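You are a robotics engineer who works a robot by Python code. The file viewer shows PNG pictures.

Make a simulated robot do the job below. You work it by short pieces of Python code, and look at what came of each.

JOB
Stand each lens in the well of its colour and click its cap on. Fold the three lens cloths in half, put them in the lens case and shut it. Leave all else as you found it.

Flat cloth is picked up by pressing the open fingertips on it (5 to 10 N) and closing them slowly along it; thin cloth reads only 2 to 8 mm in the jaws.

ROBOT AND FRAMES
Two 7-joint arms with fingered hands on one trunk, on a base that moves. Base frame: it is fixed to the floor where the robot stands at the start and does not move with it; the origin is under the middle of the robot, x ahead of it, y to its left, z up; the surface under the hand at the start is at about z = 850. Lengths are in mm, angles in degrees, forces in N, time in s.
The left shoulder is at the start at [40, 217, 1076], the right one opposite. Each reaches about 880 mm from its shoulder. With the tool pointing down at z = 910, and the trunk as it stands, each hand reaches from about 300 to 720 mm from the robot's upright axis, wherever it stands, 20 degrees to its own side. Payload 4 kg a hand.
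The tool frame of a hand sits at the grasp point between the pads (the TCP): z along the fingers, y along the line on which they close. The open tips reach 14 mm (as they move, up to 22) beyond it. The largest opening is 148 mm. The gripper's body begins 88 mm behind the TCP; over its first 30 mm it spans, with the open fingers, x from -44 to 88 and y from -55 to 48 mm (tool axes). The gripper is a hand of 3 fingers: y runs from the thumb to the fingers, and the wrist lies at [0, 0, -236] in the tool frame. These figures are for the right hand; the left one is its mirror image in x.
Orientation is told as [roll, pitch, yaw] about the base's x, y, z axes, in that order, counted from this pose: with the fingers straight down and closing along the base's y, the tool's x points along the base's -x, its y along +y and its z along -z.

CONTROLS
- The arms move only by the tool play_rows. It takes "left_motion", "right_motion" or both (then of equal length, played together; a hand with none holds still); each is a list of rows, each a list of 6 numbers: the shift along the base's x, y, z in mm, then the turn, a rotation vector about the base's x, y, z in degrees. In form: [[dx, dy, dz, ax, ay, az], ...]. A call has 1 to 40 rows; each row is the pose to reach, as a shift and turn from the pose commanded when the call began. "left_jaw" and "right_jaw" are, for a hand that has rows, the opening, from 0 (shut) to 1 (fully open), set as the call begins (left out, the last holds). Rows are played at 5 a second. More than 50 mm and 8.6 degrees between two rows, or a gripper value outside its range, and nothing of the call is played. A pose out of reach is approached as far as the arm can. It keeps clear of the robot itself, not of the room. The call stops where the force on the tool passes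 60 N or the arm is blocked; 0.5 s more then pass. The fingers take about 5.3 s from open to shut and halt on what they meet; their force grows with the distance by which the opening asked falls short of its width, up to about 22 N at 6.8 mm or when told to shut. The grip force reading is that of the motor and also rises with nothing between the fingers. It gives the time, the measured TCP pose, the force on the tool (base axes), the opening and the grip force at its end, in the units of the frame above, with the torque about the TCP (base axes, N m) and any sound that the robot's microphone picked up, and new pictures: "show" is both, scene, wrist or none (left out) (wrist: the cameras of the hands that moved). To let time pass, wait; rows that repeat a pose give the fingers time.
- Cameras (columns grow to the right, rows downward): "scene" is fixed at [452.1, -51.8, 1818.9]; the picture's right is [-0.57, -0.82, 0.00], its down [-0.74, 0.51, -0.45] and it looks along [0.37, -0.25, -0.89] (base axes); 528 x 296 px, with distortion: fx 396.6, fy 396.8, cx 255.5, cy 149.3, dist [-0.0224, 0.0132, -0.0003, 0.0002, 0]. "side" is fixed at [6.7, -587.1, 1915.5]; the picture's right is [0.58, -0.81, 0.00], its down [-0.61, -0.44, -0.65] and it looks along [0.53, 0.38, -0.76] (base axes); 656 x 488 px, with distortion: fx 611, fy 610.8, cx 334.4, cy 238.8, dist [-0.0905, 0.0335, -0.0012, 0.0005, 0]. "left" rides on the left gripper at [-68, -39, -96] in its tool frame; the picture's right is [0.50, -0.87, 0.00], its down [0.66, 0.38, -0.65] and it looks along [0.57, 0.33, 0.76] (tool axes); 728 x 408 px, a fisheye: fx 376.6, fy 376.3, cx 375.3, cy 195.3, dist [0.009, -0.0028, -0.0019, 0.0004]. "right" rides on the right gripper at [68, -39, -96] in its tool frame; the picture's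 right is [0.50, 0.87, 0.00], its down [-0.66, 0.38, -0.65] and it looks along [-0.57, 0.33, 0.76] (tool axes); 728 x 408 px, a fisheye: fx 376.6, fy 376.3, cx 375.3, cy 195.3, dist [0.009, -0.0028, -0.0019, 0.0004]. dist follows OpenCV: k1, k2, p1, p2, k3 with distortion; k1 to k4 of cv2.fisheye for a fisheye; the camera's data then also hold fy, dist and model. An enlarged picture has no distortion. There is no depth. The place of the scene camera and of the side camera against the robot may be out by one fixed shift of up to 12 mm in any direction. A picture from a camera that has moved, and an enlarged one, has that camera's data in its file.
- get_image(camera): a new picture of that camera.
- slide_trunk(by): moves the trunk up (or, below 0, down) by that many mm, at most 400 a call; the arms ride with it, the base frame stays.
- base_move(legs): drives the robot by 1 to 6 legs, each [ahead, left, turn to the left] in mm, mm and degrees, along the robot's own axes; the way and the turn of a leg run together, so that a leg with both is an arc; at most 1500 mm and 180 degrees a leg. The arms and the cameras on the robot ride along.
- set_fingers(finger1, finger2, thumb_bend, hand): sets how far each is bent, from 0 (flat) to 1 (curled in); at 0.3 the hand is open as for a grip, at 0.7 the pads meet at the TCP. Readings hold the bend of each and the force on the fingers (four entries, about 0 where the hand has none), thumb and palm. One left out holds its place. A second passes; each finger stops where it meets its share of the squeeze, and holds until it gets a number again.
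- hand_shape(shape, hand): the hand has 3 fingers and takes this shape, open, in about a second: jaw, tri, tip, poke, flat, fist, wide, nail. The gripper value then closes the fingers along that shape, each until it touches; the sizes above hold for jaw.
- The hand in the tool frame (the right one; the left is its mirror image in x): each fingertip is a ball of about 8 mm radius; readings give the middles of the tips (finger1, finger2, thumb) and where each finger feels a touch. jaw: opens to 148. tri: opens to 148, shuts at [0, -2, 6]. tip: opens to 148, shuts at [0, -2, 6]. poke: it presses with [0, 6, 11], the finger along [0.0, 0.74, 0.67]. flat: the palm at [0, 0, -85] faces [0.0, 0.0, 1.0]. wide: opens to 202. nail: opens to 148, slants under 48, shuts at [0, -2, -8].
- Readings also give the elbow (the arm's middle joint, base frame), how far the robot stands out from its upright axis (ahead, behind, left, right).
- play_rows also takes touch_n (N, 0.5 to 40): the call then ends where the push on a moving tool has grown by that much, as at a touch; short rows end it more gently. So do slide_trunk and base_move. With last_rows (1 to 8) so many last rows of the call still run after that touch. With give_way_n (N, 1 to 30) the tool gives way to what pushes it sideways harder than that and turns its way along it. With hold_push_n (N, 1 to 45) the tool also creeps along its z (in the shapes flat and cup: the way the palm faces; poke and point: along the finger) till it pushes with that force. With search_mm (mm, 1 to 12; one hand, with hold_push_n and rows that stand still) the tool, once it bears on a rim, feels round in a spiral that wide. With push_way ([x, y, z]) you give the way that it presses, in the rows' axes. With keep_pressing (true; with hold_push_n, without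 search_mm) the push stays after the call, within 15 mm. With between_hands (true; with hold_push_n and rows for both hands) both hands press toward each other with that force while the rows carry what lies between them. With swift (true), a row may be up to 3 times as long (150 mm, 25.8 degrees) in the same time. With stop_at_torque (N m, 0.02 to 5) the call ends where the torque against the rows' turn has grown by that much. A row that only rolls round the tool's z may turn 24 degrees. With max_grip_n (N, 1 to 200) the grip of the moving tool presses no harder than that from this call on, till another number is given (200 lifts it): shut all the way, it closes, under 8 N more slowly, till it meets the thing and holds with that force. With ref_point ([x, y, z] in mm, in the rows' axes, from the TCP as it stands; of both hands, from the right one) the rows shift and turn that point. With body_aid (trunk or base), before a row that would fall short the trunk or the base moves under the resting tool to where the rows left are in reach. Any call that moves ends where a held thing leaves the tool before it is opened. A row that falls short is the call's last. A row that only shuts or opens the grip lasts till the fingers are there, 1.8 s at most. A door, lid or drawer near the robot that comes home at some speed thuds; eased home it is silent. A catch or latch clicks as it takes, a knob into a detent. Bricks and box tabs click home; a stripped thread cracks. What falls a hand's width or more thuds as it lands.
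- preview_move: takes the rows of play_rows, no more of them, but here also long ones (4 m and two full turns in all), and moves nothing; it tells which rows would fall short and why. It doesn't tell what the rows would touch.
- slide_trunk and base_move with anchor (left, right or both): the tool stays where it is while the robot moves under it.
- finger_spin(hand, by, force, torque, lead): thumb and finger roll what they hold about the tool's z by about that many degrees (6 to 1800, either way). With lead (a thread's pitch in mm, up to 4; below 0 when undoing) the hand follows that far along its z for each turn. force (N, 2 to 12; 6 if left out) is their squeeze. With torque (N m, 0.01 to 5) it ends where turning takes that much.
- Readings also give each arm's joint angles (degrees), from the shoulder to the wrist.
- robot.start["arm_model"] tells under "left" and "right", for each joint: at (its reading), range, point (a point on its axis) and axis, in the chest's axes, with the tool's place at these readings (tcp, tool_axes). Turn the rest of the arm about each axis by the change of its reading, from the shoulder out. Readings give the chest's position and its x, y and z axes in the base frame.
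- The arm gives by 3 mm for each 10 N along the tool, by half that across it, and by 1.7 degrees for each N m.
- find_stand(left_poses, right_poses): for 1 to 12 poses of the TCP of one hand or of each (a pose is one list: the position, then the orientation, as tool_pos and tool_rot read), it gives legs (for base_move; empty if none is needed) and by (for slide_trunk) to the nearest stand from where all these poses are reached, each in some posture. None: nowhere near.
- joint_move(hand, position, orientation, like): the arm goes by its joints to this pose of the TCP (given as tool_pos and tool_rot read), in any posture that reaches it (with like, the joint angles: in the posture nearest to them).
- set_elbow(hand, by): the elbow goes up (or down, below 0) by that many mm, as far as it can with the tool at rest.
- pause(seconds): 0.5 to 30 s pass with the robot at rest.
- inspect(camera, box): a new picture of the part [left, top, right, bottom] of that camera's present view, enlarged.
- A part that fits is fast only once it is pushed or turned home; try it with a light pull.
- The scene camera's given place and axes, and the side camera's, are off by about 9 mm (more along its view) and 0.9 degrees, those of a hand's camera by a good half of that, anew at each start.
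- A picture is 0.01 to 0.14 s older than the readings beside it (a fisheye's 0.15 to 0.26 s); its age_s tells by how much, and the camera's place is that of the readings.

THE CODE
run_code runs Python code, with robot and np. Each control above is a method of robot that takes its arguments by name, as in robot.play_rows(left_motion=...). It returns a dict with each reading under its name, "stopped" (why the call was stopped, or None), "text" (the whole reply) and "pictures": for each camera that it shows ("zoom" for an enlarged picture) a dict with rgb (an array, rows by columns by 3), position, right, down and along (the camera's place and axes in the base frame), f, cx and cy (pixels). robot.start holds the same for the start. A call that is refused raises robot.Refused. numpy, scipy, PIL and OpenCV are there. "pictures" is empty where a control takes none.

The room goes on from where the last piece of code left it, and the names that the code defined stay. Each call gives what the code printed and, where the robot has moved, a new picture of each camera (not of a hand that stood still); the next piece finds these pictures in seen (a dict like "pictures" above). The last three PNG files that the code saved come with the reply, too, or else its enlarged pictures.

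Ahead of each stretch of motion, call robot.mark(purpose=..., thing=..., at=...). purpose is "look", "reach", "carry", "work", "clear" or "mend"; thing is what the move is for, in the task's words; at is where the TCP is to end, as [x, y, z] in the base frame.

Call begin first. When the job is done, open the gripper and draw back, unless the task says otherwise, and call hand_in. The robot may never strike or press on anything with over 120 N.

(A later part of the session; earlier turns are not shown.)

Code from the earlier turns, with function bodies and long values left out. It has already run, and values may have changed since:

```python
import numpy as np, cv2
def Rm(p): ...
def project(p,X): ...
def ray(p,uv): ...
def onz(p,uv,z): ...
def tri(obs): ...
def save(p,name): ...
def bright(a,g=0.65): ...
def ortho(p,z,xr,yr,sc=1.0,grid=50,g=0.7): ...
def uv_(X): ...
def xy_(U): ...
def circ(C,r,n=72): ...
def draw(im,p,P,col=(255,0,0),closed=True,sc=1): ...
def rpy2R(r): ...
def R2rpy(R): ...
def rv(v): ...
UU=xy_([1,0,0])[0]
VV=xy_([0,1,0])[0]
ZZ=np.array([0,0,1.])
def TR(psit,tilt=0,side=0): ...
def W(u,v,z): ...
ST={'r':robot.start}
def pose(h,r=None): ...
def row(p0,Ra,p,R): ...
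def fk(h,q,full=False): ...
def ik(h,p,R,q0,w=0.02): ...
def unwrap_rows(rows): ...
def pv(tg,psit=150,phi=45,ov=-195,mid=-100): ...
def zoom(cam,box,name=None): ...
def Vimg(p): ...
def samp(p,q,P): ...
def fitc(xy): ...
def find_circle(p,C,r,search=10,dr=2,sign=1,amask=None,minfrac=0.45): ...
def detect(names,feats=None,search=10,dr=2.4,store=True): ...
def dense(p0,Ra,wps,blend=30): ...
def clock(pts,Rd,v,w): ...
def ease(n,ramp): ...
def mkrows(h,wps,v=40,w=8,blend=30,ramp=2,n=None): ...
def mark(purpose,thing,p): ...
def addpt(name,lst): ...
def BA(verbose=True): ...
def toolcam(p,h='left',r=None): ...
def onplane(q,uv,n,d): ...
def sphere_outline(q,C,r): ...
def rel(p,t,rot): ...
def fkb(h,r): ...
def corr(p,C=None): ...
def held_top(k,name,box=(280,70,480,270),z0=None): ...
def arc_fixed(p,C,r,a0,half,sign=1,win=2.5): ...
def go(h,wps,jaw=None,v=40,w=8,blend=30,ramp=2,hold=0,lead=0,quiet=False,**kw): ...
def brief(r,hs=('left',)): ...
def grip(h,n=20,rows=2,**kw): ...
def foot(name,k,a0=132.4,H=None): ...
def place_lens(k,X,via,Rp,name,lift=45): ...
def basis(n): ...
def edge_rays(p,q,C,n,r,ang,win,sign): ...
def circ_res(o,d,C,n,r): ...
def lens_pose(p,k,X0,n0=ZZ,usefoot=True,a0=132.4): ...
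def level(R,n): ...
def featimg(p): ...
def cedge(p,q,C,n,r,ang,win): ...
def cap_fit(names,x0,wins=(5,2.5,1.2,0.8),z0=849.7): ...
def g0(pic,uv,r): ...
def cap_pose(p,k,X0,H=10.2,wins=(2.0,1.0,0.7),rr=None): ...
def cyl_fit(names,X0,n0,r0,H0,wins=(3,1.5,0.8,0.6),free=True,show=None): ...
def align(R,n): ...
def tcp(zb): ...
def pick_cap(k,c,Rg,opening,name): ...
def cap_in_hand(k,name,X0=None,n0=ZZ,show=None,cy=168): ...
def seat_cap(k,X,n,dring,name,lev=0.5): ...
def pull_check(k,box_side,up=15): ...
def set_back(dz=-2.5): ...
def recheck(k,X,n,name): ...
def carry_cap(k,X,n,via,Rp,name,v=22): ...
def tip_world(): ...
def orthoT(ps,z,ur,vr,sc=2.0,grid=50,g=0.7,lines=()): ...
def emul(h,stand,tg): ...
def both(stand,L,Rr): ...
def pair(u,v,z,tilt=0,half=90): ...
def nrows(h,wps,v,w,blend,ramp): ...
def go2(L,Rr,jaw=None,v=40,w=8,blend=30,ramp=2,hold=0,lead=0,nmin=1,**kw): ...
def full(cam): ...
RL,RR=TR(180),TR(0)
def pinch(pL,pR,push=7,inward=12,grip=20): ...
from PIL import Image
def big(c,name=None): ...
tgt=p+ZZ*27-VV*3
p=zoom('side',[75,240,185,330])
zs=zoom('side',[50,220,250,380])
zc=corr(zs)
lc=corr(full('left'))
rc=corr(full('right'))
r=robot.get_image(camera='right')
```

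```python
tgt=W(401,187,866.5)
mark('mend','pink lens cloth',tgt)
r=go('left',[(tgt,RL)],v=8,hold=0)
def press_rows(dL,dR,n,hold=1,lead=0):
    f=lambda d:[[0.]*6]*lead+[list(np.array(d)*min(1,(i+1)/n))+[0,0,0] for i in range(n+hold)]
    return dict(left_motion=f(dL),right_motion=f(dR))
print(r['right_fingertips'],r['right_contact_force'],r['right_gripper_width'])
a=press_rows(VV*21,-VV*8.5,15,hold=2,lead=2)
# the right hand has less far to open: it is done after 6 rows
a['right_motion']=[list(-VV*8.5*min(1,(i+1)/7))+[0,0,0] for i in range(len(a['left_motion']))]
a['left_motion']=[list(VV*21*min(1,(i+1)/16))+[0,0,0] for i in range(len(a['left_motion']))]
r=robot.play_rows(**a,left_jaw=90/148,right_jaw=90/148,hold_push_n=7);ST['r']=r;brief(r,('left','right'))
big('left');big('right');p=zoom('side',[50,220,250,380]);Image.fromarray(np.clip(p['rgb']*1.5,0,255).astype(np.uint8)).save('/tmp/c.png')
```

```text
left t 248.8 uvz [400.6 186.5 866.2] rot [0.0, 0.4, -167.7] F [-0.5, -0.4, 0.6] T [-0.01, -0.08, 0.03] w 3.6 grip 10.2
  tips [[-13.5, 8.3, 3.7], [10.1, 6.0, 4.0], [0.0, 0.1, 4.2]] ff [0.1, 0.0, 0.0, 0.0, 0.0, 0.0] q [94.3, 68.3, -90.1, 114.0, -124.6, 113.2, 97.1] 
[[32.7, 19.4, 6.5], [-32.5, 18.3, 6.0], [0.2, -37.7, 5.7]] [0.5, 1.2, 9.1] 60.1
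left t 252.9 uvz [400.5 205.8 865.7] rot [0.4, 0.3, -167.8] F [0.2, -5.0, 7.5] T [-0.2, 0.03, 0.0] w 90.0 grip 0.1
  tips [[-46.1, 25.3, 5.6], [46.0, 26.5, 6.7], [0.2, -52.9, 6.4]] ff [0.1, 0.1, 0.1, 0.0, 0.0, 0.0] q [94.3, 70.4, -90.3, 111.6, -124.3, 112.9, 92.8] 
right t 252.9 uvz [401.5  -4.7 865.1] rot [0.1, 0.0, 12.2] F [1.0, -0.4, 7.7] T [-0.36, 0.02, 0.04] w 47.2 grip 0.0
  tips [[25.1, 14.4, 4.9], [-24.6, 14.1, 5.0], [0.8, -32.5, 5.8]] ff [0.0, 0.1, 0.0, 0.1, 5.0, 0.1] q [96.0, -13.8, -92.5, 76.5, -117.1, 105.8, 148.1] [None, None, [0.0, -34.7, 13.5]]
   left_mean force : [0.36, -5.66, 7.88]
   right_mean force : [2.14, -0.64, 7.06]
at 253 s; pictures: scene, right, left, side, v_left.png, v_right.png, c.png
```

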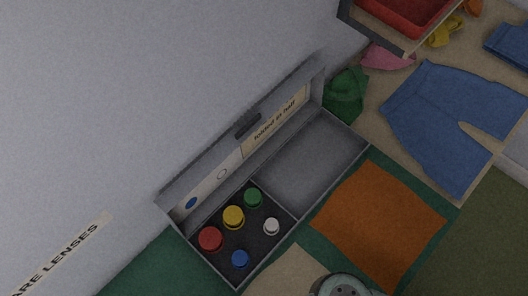

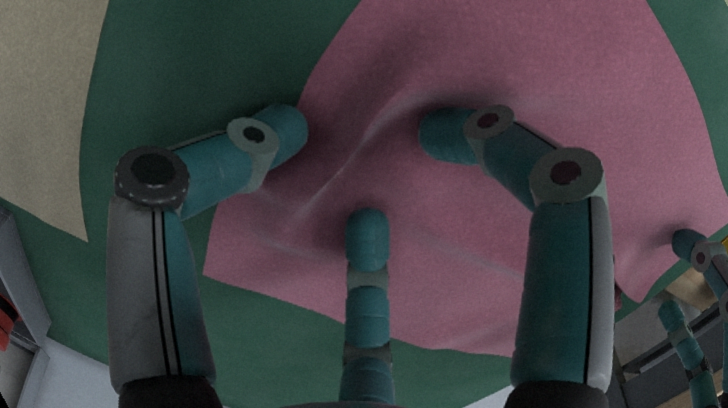

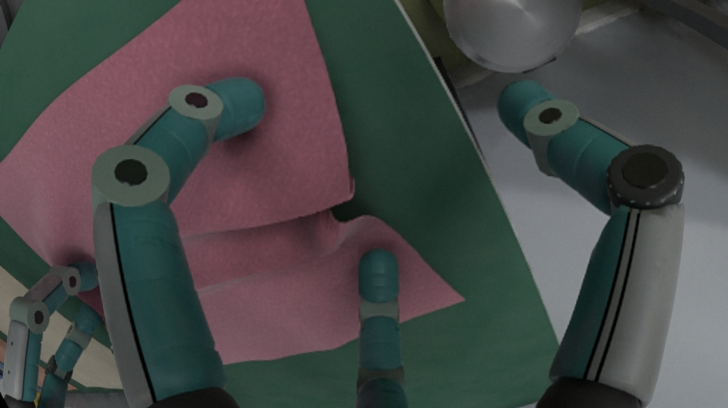

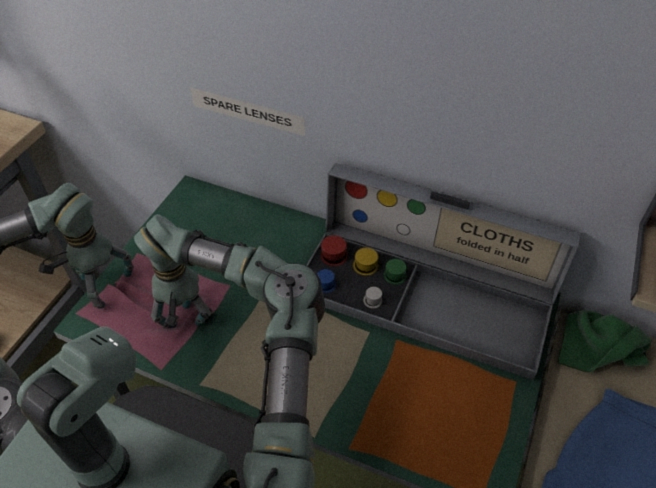

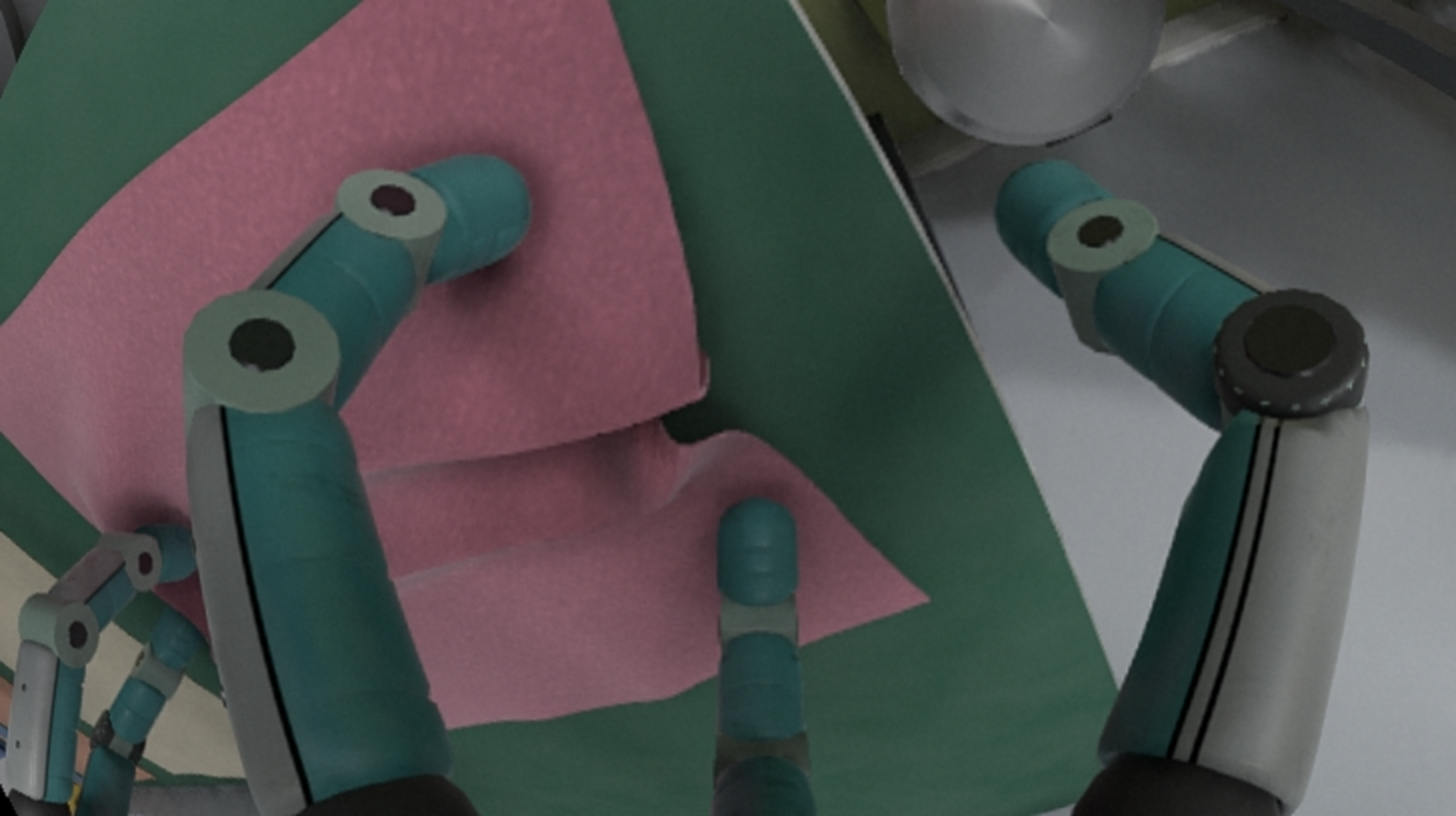

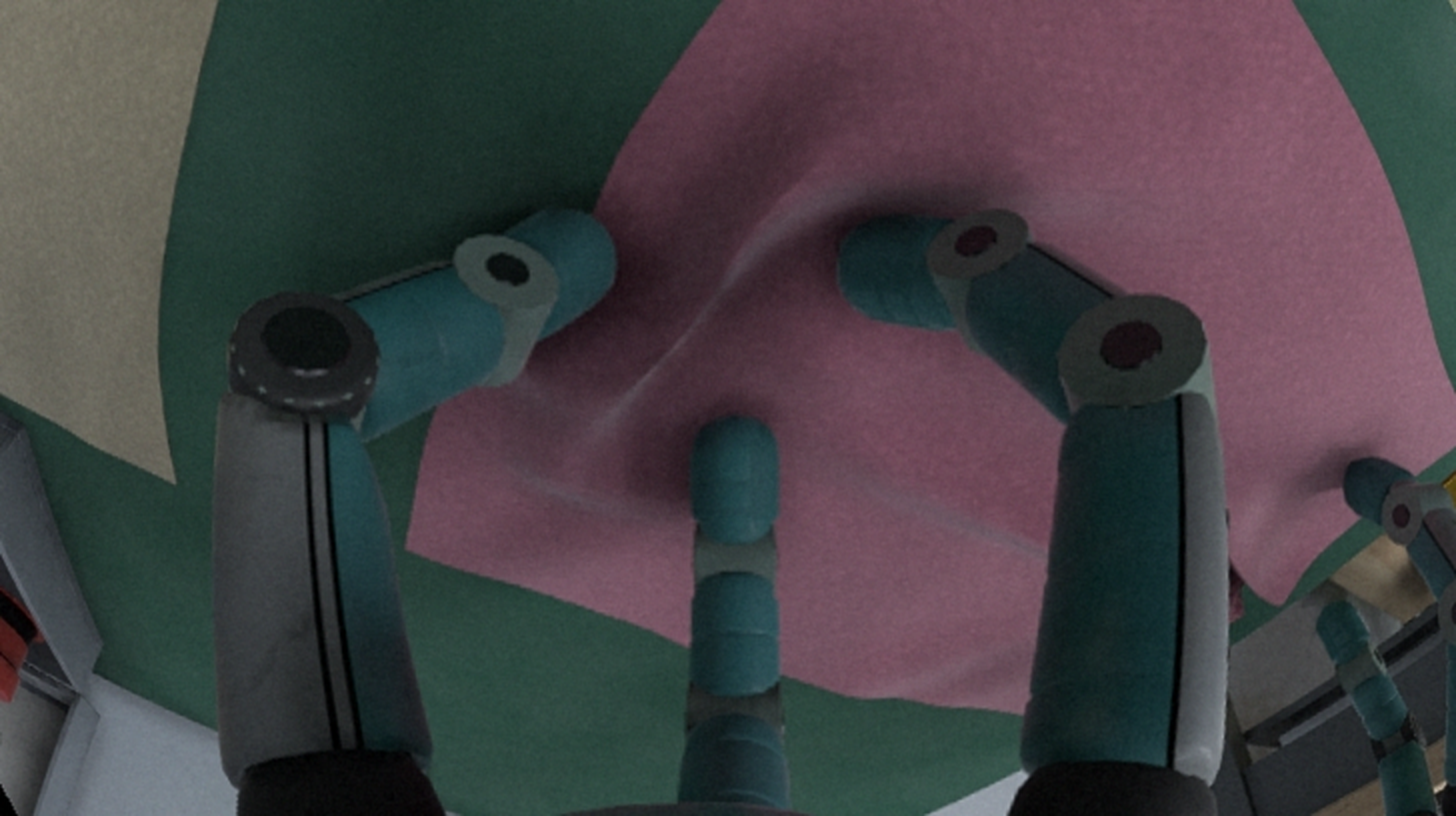

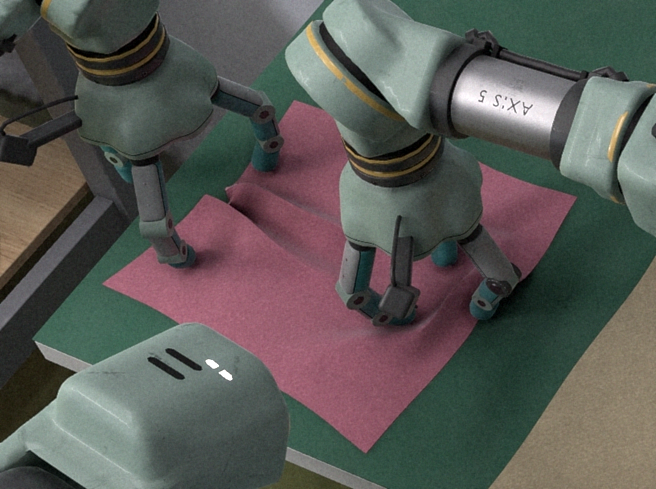

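```python
print(r['text'])
r=robot.pause(seconds=0.5);ST['r']=r;brief(r,('left','right'));print(r['right_bend'],r['left_bend'])
```

```text
time: 252.9
left_tool_pos: [347.0, 287.0, 865.7]
left_tool_rot: [0.4, 0.3, -167.8]
left_contact_force: [0.2, -5.0, 7.5]
left_mean force: [0.36, -5.66, 7.88]
left_ft_torque: [-0.2, 0.03, 0.0]
left_gripper_width: 90.0
left_finger_force: 0.1
left_shape: jaw
left_bend: [0.46, 0.46, 0.45]
left_finger forces: [0.1, 0.1, 0.1, 0.0, 0.0, 0.0]
left_fingertips: [[-46.1, 25.3, 5.6], [46.0, 26.5, 6.7], [0.2, -52.9, 6.4]]
left_joint angles: [94.3, 70.4, -90.3, 111.6, -124.3, 112.9, 92.8]
left_elbow: [83.0, 389.0, 1088.0]
right_tool_pos: [393.1, 81.6, 865.1]
right_tool_rot: [0.1, 0.0, 12.2]
right_contact_force: [1.0, -0.4, 7.7]
right_mean force: [2.14, -0.64, 7.06]
right_ft_torque: [-0.36, 0.02, 0.04]
right_gripper_width: 47.2
right_finger_force: 0.0
right_shape: jaw
right_bend: [0.59, 0.59, 0.57]
right_finger forces: [0.0, 0.1, 0.0, 0.1, 5.0, 0.1]
right_fingertips: [[25.1, 14.4, 4.9], [-24.6, 14.1, 5.0], [0.8, -32.5, 5.8]]
right_touch: [-, -, [0.0, -34.7, 13.5]]
right_joint angles: [96.0, -13.8, -92.5, 76.5, -117.1, 105.8, 148.1]
right_elbow: [427.0, -197.0, 1111.0]
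left joints allow a turn about the tool's z of: [270.0, -80.0]
right joints allow a turn about the tool's z of: [50.0, -320.0]
trunk travel left (down, up): [-246.0, 259.0]
robot x, y, heading: [27.2, -188.1, 13.7]
stands out: [500.0, 280.0, 620.0, 280.0]
chest position: [31.3, -189.8, 1076.0]
chest axes: [[0.9713, 0.2377, -0.0029], [-0.2377, 0.9713, -0.0008], [0.0027, 0.0015, 1.0]]
left t 253.4 uvz [400.5 205.9 865.7] rot [0.4, 0.3, -167.8] F [-0.2, -4.4, 7.0] T [-0.19, -0.07, -0.03] w 89.8 grip 0.1
  tips [[-46.1, 25.3, 5.6], [46.0, 26.5, 6.7], [0.2, -52.9, 6.4]] ff [0.1, 0.0, 0.1, 0.1, 0.0, 0.0] q [94.3, 70.3, -90.3, 111.6, -124.3, 112.9, 92.8] 
right t 253.4 uvz [401.5  -4.7 865.1] rot [0.1, 0.0, 12.2] F [1.1, -0.3, 7.8] T [-0.39, 0.01, 0.04] w 47.2 grip 0.6
  tips [[25.1, 14.4, 4.9], [-24.6, 14.1, 5.0], [0.8, -32.5, 5.8]] ff [0.0, 0.0, 0.0, 0.0, 5.0, 0.0] q [95.9, -13.7, -92.5, 76.5, -117.1, 105.8, 148.1] [None, None, [-0.6, -34.2, 14.5]]
   left_mean force : [0.13, -4.8, 7.54]
   right_mean force : [1.14, -0.4, 7.82]
[0.59, 0.59, 0.57] [0.46, 0.46, 0.45]
at 253 s; pictures: scene, side
```

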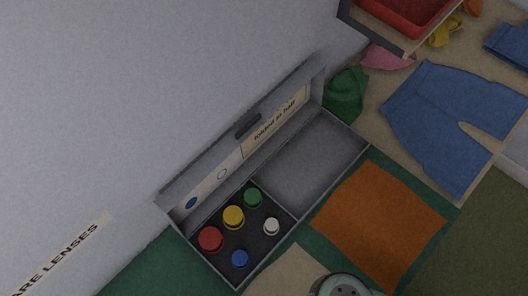

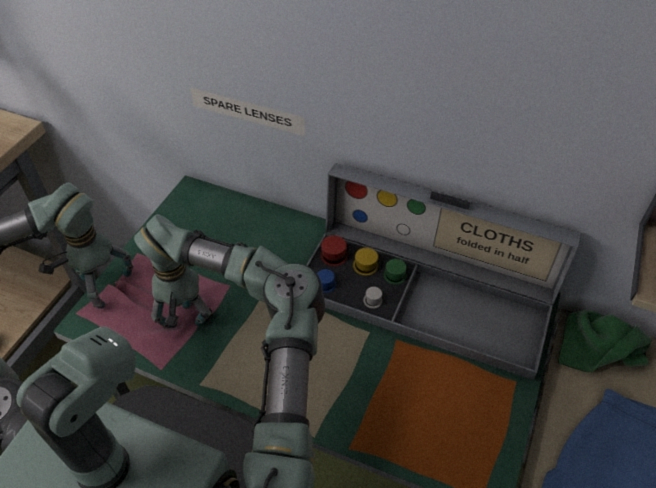

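```python
tgt=W(401,-45,890)
mark('mend','pink lens cloth',tgt)
r=go('right',[(W(401.5,-5,884),RR,8),(tgt,RR)],jaw=90,v=12,hold=1)
p,R=pose('left');mark('mend','pink lens cloth',p+VV*12)
rows=[list(VV*12*min(1,(i+1)/10))+[0,0,0] for i in range(13)]
r=robot.play_rows(left_motion=rows,left_jaw=1.0,hold_push_n=9);ST['r']=r;brief(r,('left','right'))
big('left');big('right');zs=zoom('side',[50,220,250,380]);Image.fromarray(np.clip(zs['rgb']*1.5,0,255).astype(np.uint8)).save('/tmp/c.png')
```

```text
right t 255.5 uvz [400.2 -44.4 887. ] rot [0.1, 0.1, 12.1] F [0.7, 0.8, -0.5] T [-0.14, 0.12, 0.0] w 88.8 grip 0.1
  tips [[45.4, 25.2, 5.0], [-46.2, 26.4, 6.3], [-0.5, -53.0, 6.2]] ff [0.0, 0.1, 0.1, 0.0, 0.0, 0.0] q [98.2, -7.0, -91.1, 85.5, -116.0, 107.3, 149.7] 
left t 258.8 uvz [400.8 216.8 863.4] rot [0.9, 0.3, -167.8] F [-0.4, -7.2, 11.4] T [-0.43, -0.13, -0.03] w 146.8 grip 0.1
  tips [[-69.8, 40.4, 6.2], [71.4, 40.0, 6.5], [-0.1, -81.8, 5.8]] ff [0.3, 0.1, 0.0, 0.0, 0.0, 0.0] q [93.9, 71.5, -90.3, 110.2, -123.9, 112.3, 90.5] [[-70.3, 41.0, 12.4], None, None]
right t 258.8 uvz [400.2 -44.7 887.1] rot [0.1, 0.1, 12.2] F [0.5, 1.2, -0.1] T [-0.21, 0.1, 0.0] w 88.8 grip 0.1
  tips [[45.4, 25.2, 5.0], [-46.2, 26.4, 6.3], [-0.5, -53.0, 6.2]] ff [0.0, 0.0, 0.0, 0.0, 0.1, 0.0] q [98.2, -7.2, -91.1, 85.3, -116.0, 107.3, 149.6] 
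   left_mean force : [-0.29, -6.96, 10.8]
   right_mean force : [0.62, 1.07, -0.2]
at 259 s; pictures: scene, right, left, side, v_left.png, v_right.png, c.png
```

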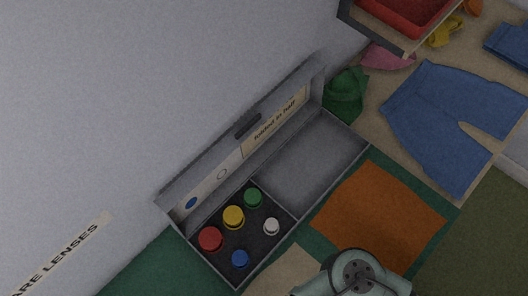

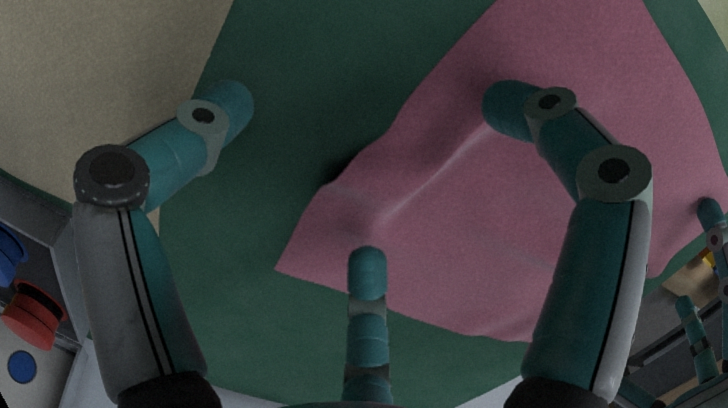

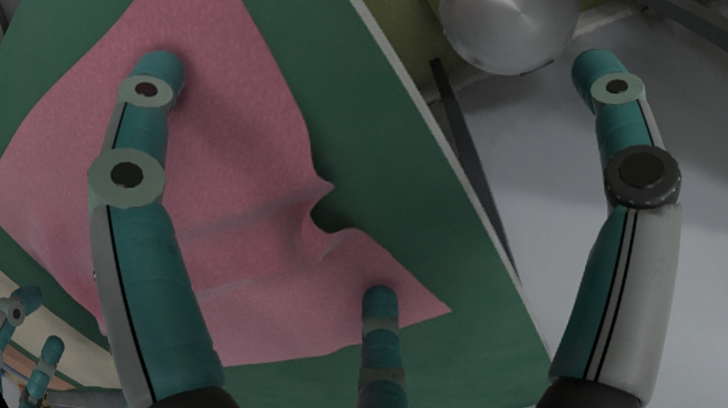

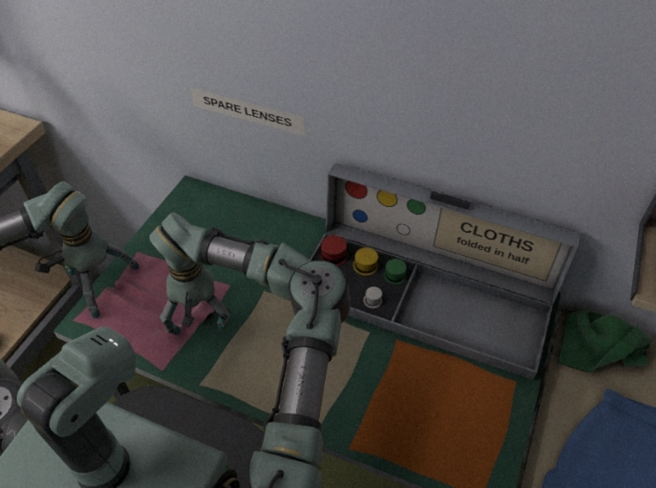

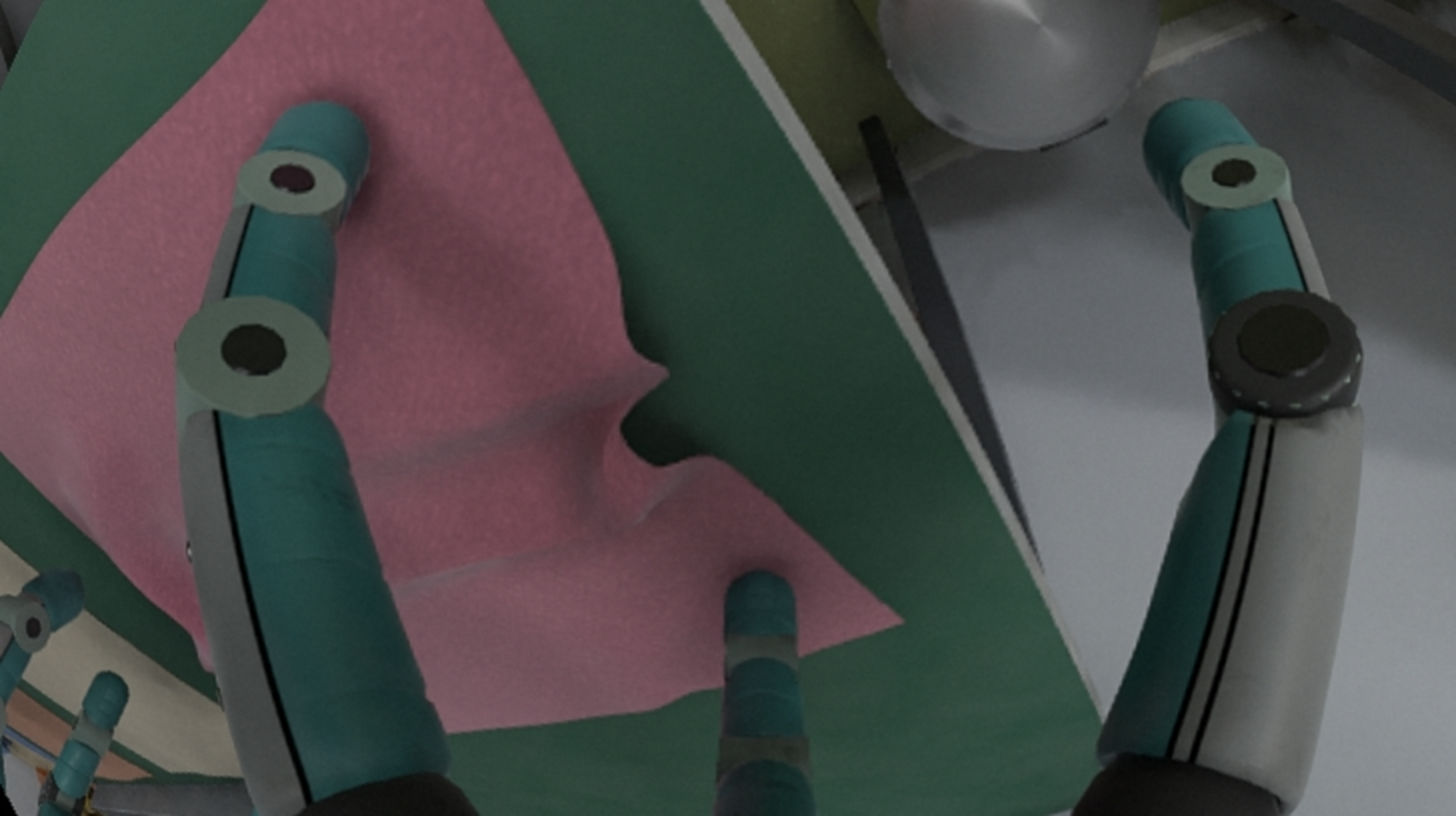

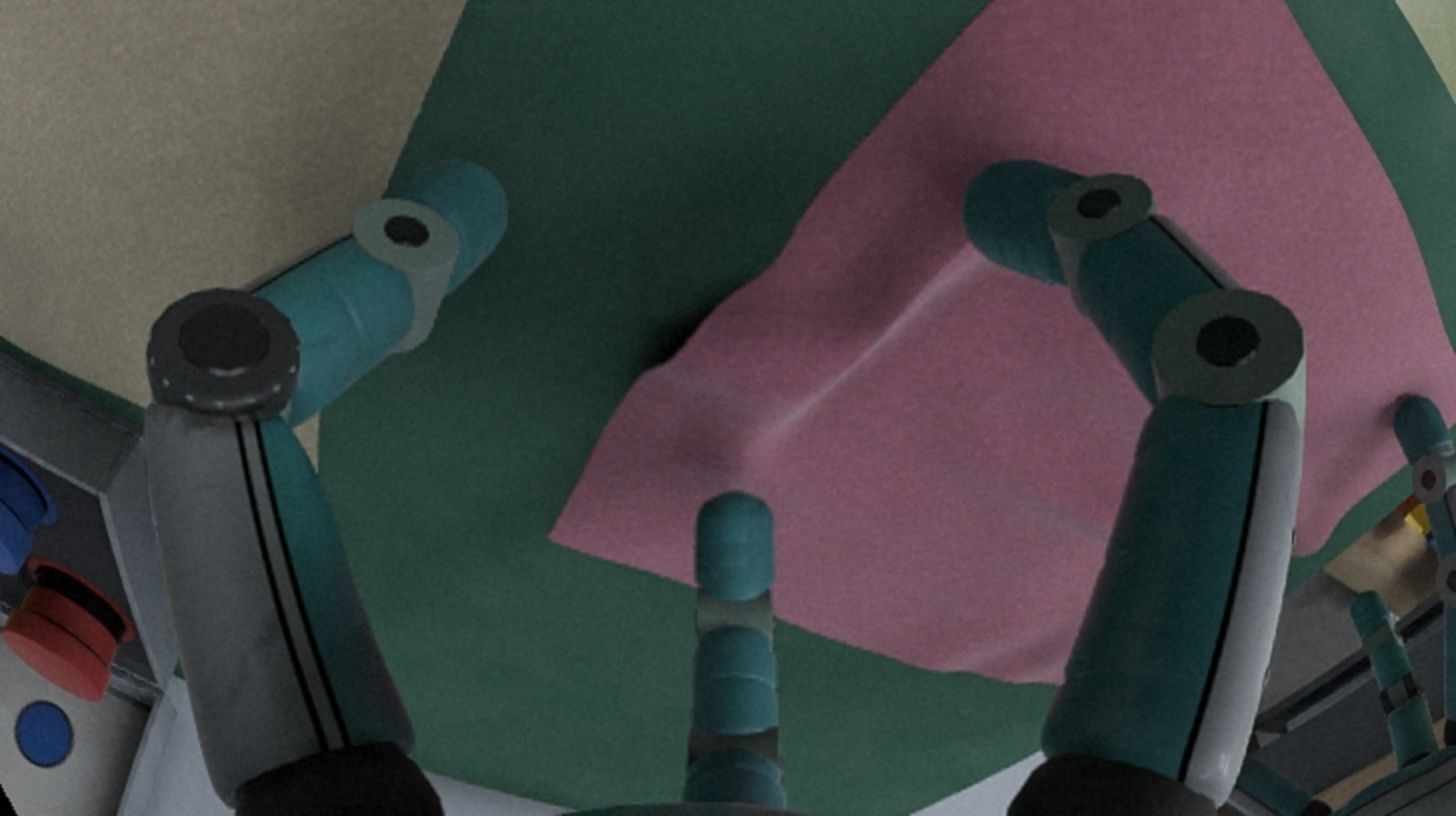

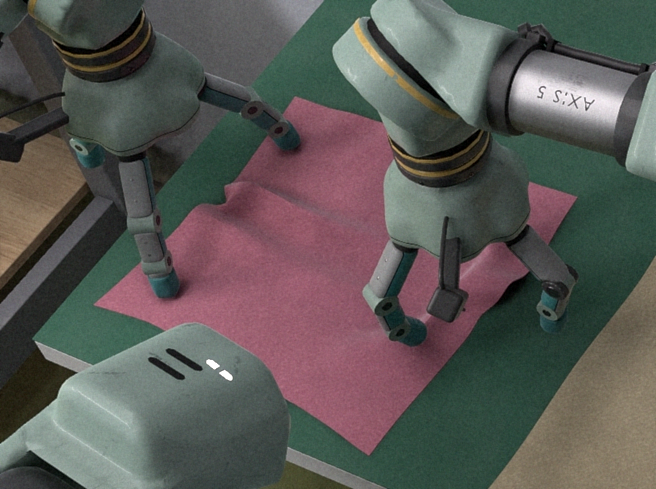

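```python
zc=corr(zs)
for nm,px in dict(FL1=(104,285),BL1=(296,101),FL=(93,305),BL=(295,96),BR=(577,196),FR=(369,454)).items():
    print(nm, uv_(onz(zc,px,852))[0].round(1))
pl=corr(full('left'));pr=corr(full('right'))
z2=zoom('side',[65,240,165,335]);Image.fromarray(np.clip(z2['rgb']*1.8,0,255).astype(np.uint8)).save('/tmp/a.png')
o=orthoT([pl],853,(250,560),(-90,250),2.5,50)
print(type(o))
def sv(o,n):
    (o if isinstance(o,Image.Image) else Image.fromarray(o)).save(f'/tmp/{n}.png')
sv(o,'b');sv(orthoT([pr],853,(250,560),(-90,250),2.5,50),'c')
```

```text
FL1 [313.6 220.9 852. ]
BL1 [507.5 196.1 852. ]
FL [297.1 217.  852. ]
BL [511.3 199.7 852. ]
BR [514.1 -46.7 852. ]
FR [275.9 -26.3 852. ]
<class 'numpy.ndarray'>
at 259 s; pictures: a.png, b.png, c.png
```

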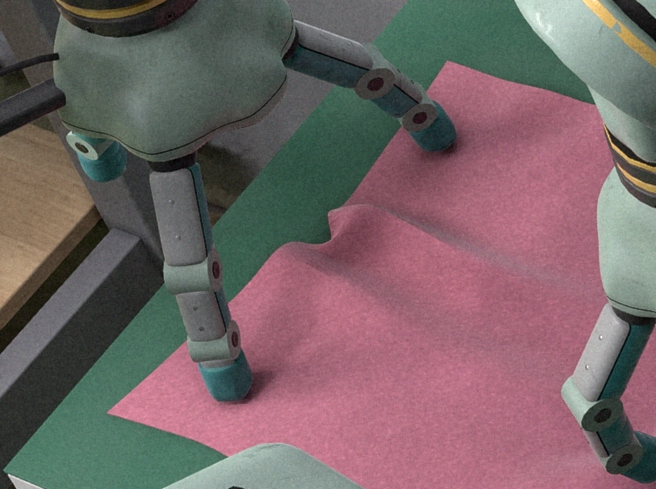

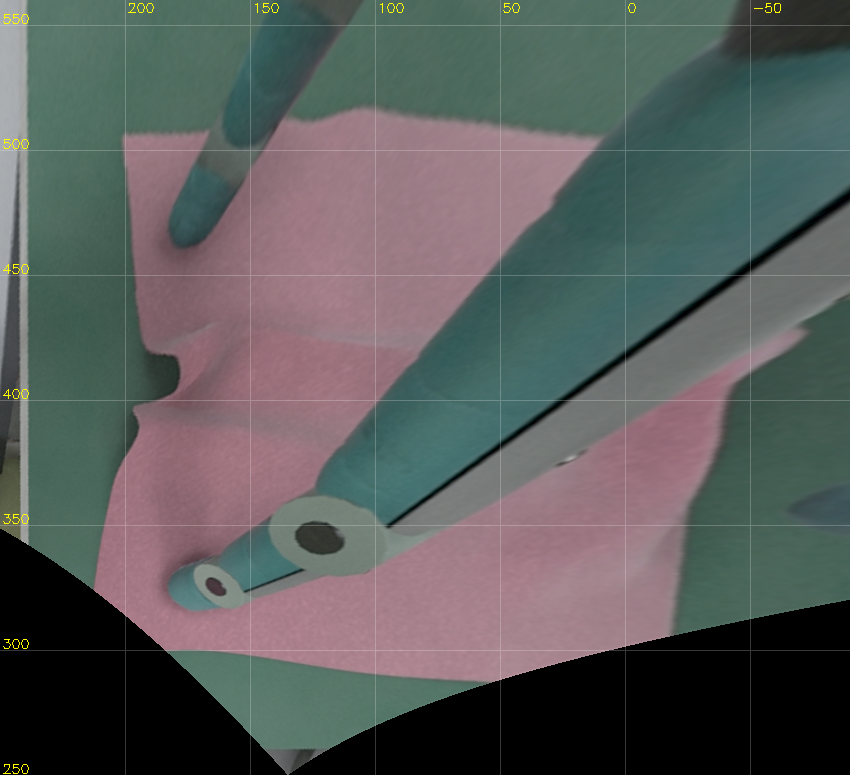

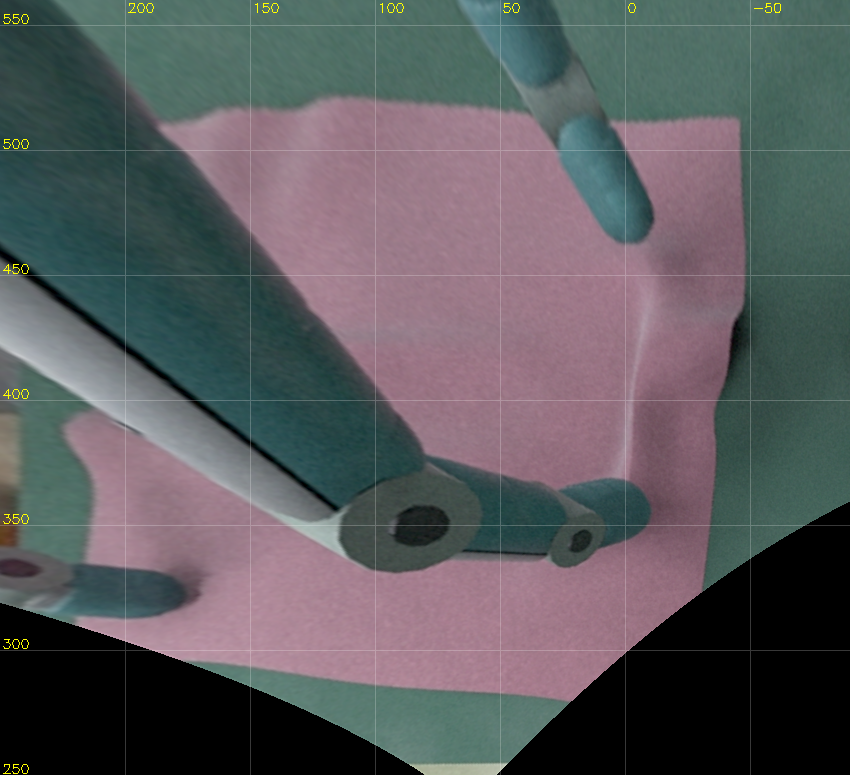

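```python
p0,R0=pose('left')
tip0=p0+R0@np.array([71.,40.5,6])
rows=[];N=13
for i in range(1,N+1):
    t=i*0.2
    w=max(88,148-28*t); rr=(w+16)/2
    Rk=TR(180,-9*min(1,i/3))
    d=36*np.clip((i-2)/(N-3),0,1)
    P=tip0+UU*d-Rk@np.array([.866*rr,.5*rr,6])
    rows.append(row(p0,R0,P,Rk))
mark('mend','pink lens cloth',P)
print(np.round(rows,1))
r=robot.play_rows(left_motion=rows,left_jaw=88/148,hold_push_n=7);ST['r']=r;brief(r,('left',))
big('left');zs=zoom('side',[50,220,250,380]);Image.fromarray(np.clip(zs['rgb']*1.5,0,255).astype(np.uint8)).save('/tmp/c.png')
```

```text
[[ 157.1  -32.2   -3.9   -4.4   -0.5 -167.5]
 [ 154.2  -31.9   -7.6   -8.8   -1.  -167.4]
 [ 154.8  -30.9  -10.9  -13.2   -1.4 -167.1]
 [ 155.6  -29.9  -10.5  -13.2   -1.4 -167.1]
 [ 156.3  -28.8  -10.   -13.2   -1.4 -167.1]
 [ 157.1  -27.8   -9.6  -13.2   -1.4 -167.1]
 [ 157.8  -26.7   -9.1  -13.2   -1.4 -167.1]
 [ 158.6  -25.7   -8.7  -13.2   -1.4 -167.1]
 [ 159.4  -24.6   -8.2  -13.2   -1.4 -167.1]
 [ 160.1  -23.6   -7.8  -13.2   -1.4 -167.1]
 [ 161.7  -22.6   -7.5  -13.2   -1.4 -167.1]
 [ 165.2  -21.8   -7.5  -13.2   -1.4 -167.1]
 [ 165.2  -21.8   -7.5  -13.2   -1.4 -167.1]]
Traceback (most recent call last):
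  File "code111", line 13, in <module>
    r=robot.play_rows(left_motion=rows,left_jaw=88/148,hold_push_n=7);ST['r']=r;brief(r,('left',))
Refused: row 1 steps farther than a row can; nothing moved
at 259 s; pictures: scene, side
```

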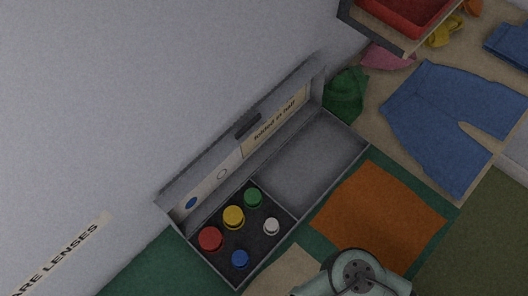

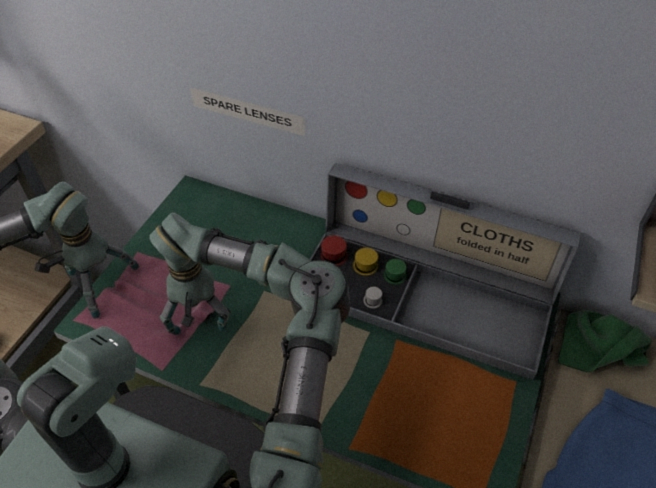

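```python
import types
G=globals()
used={}
for k,f in list(G.items()):
    if isinstance(f,types.FunctionType):
        names=set(f.__code__.co_names)
        for c in f.__code__.co_consts:
            if isinstance(c,types.CodeType): names|=set(c.co_names)
        for nme in names:
            if nme in G and not isinstance(G[nme],(types.FunctionType,types.ModuleType,type)): used.setdefault(nme,[]).append(k)
for k,v in used.items(): print(k,type(G[k]).__name__,v[:8])
R0=np.diag([-1.,1.,-1.])
print(pose('left')[1].round(2)); print(RL.round(2)); print(TR(180).round(2))
```

```text
robot Robot ['zoom', 'pv', 'go', 'mark', 'grip', 'pick_cap', 'seat_cap', 'pull_check']
Z dict ['zoom', 'detect', 'addpt', 'BA', 'foot', 'cap_fit', 'g0', 'cyl_fit']
CAM dict ['zoom']
T ndarray ['project', 'R2rpy', 'row', 'pv', 'fk', 'ik', 'corr', 'mkrows']
TH float64 ['uv_', 'xy_', 'TR']
c_ dict ['uv_', 'xy_', 'circ', 'fitc', 'find_circle', 'mkrows', 'arc_fixed', 'orthoT']
R0 ndarray ['rpy2R', 'R2rpy']
UU ndarray ['TR']
VV ndarray ['TR', 'pinch']
ST dict ['pose', 'go', 'grip', 'pick_cap', 'seat_cap', 'pull_check', 'set_back', 'recheck']
p0 ndarray ['pv']
Ra ndarray ['pv']
AM dict ['pv', 'fk', 'ik']
x ndarray ['ik', 'BA', 'lens_pose', 'cap_fit', 'cap_pose', 'cyl_fit']
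CORR dict ['corr', 'BA']
BIAS dict ['corr']
F dict ['detect', 'BA', 'held_top', 'foot', 'place_lens', 'lens_pose', 'carry_cap', 'recheck']
OB list ['detect', 'BA']
PT list ['addpt', 'BA']
PF dict ['addpt', 'BA']
ZT dict ['BA']
ZZ ndarray ['level', 'cap_fit', 'cap_pose', 'seat_cap']
off ndarray ['tcp']
T_ ndarray ['tcp']
Rp ndarray ['tcp']
CAP dict ['cap_pose']
RC dict ['cap_in_hand', 'pull_check']
TOP dict ['carry_cap', 'seat_cap', 'recheck']
RL ndarray ['pinch']
RR ndarray ['pinch']
[[ 0.98  0.21  0.01]
 [ 0.21 -0.98 -0.01]
 [ 0.01  0.02 -1.  ]]
[[ 0.98  0.21  0.  ]
 [ 0.21 -0.98  0.  ]
 [ 0.    0.   -1.  ]]
[[ 0.98  0.21  0.  ]
 [ 0.21 -0.98  0.  ]
 [ 0.    0.   -1.  ]]
at 259 s; pictures: none, as the robot has not moved
```

```python
def stroke1():
    pa,Ra=pose('left')
    tip0=pa+Ra@np.array([71.,40.5,6])
    rows=[];N=13
    for i in range(1,N+1):
        w=max(88,148-28*i*0.2); rr=(w+16)/2
        Rk=TR(180,-9*min(1,i/3))
        d=36*np.clip((i-2)/(N-3),0,1)
        P=tip0+UU*d-Rk@np.array([.866*rr,.5*rr,6])
        rows.append(row(pa,Ra,P,Rk))
    print(np.round(rows,1)[[0,2,-1]])
    assert np.abs(rows).max()<70
    mark('mend','pink lens cloth',P)
    r=robot.play_rows(left_motion=rows,left_jaw=88/148,hold_push_n=7);ST['r']=r;brief(r,('left',))
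stroke1()
def sidez(box=[50,220,250,380],name='c',g=1.5):
    z=zoom('side',box);Image.fromarray(np.clip(z['rgb']*g,0,255).astype(np.uint8)).save(f'/tmp/{name}.png');return corr(z)
big('left');zc=sidez()
```

```text
[[ 2.9 -0.6  4.6  0.2  3.4  0.2]
 [13.  -1.3 10.9 -1.1  9.3  0.1]
 [65.1 -0.9  8.  -1.1  9.3  0.1]]
left t 262.0 uvz [466.  203.1 875. ] rot [-0.4, -8.4, -168.1] F [0.4, -3.6, 5.8] T [-0.18, -0.44, -0.15] w 97.0 grip 10.2
  tips [[-46.8, 27.2, 8.7], [44.6, 32.7, 8.0], [-0.2, -45.7, 6.1]] ff [0.1, 5.9, 0.1, 0.0, 0.0, 0.0] q [97.4, 56.1, -95.0, 88.3, -124.2, 122.1, 78.5] [None, [49.8, 30.5, 16.7], None]
at 263 s; pictures: scene, left, side, v_left.png, c.png
```

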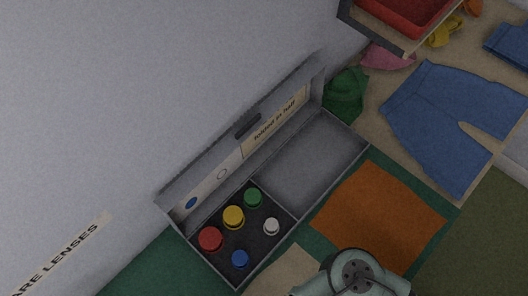

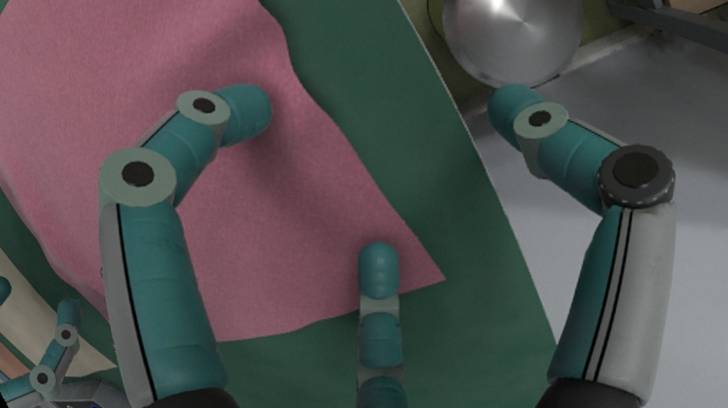

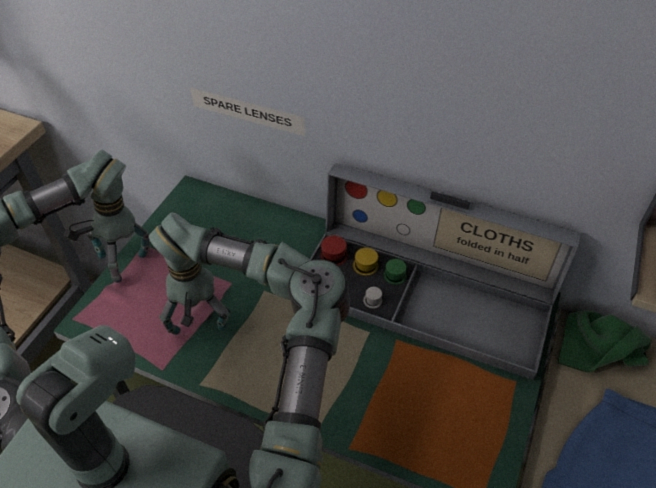

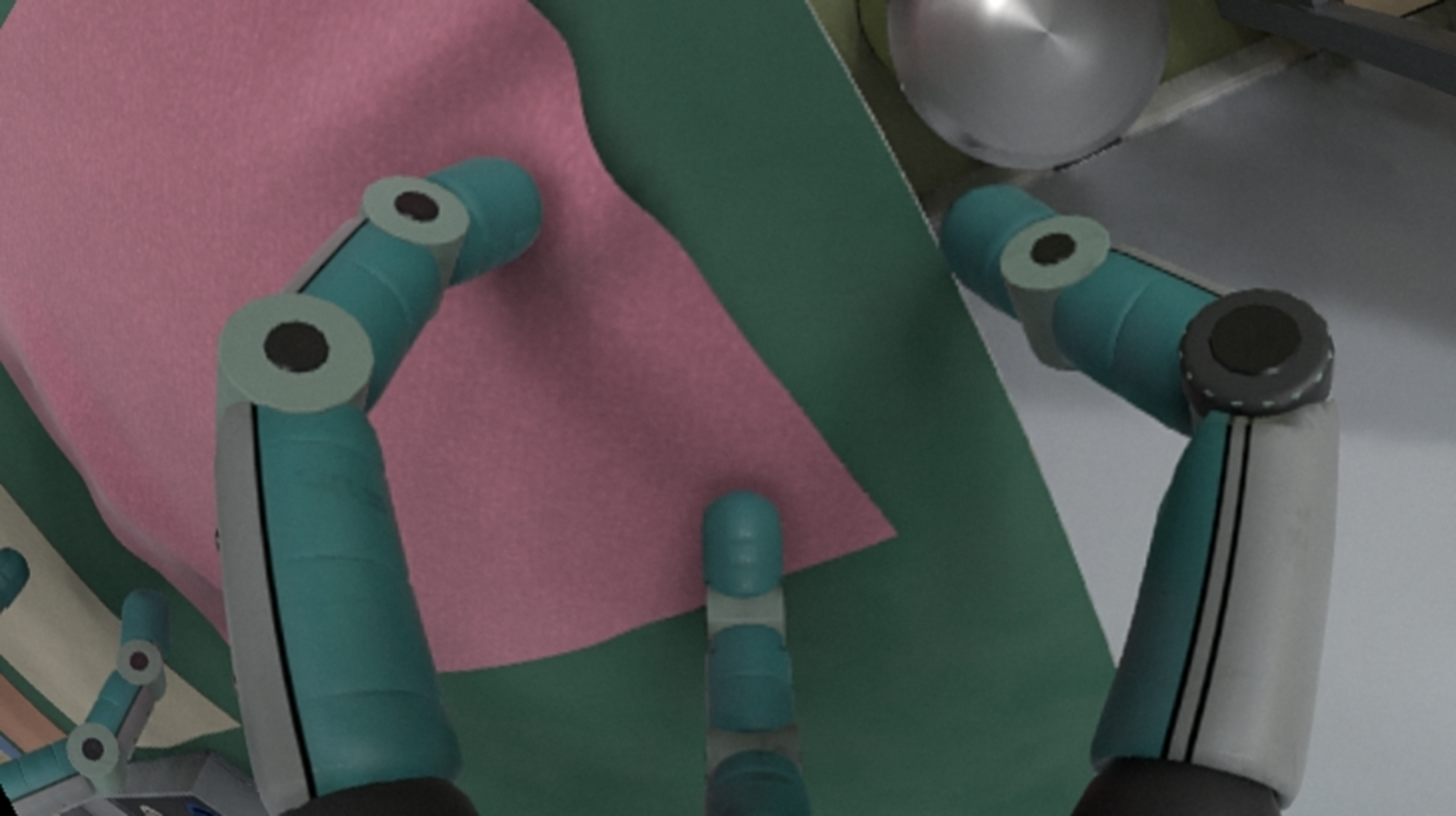

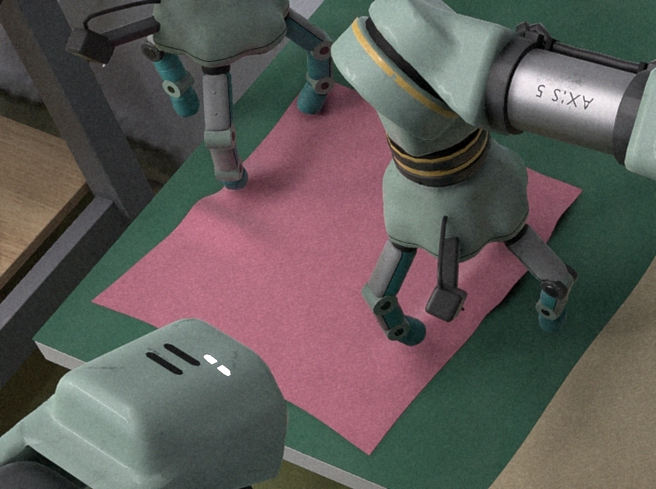

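```python
for nm,px in dict(FL=(91,301),BR=(582,190),FR=(370,455)).items():
    print(nm, uv_(onz(zc,px,852))[0].round(1))
pl=corr(full('left'));pr=corr(full('right'))
print('BL',uv_(onz(pl,(448,268),852))[0].round(1))
sv(orthoT([pl],852,(250,560),(-90,250),2.5,50),'a');sv(orthoT([pr],852,(250,560),(-90,250),2.5,50),'b');sv(orthoT([zc],852,(250,560),(-90,250),2.5,50),'c')
```

```text
FL [299.2 220.4 852. ]
BR [520.3 -47.3 852. ]
FR [275.5 -27.3 852. ]
BL [527.9 204.1 852. ]
at 263 s; pictures: a.png, b.png, c.png
```

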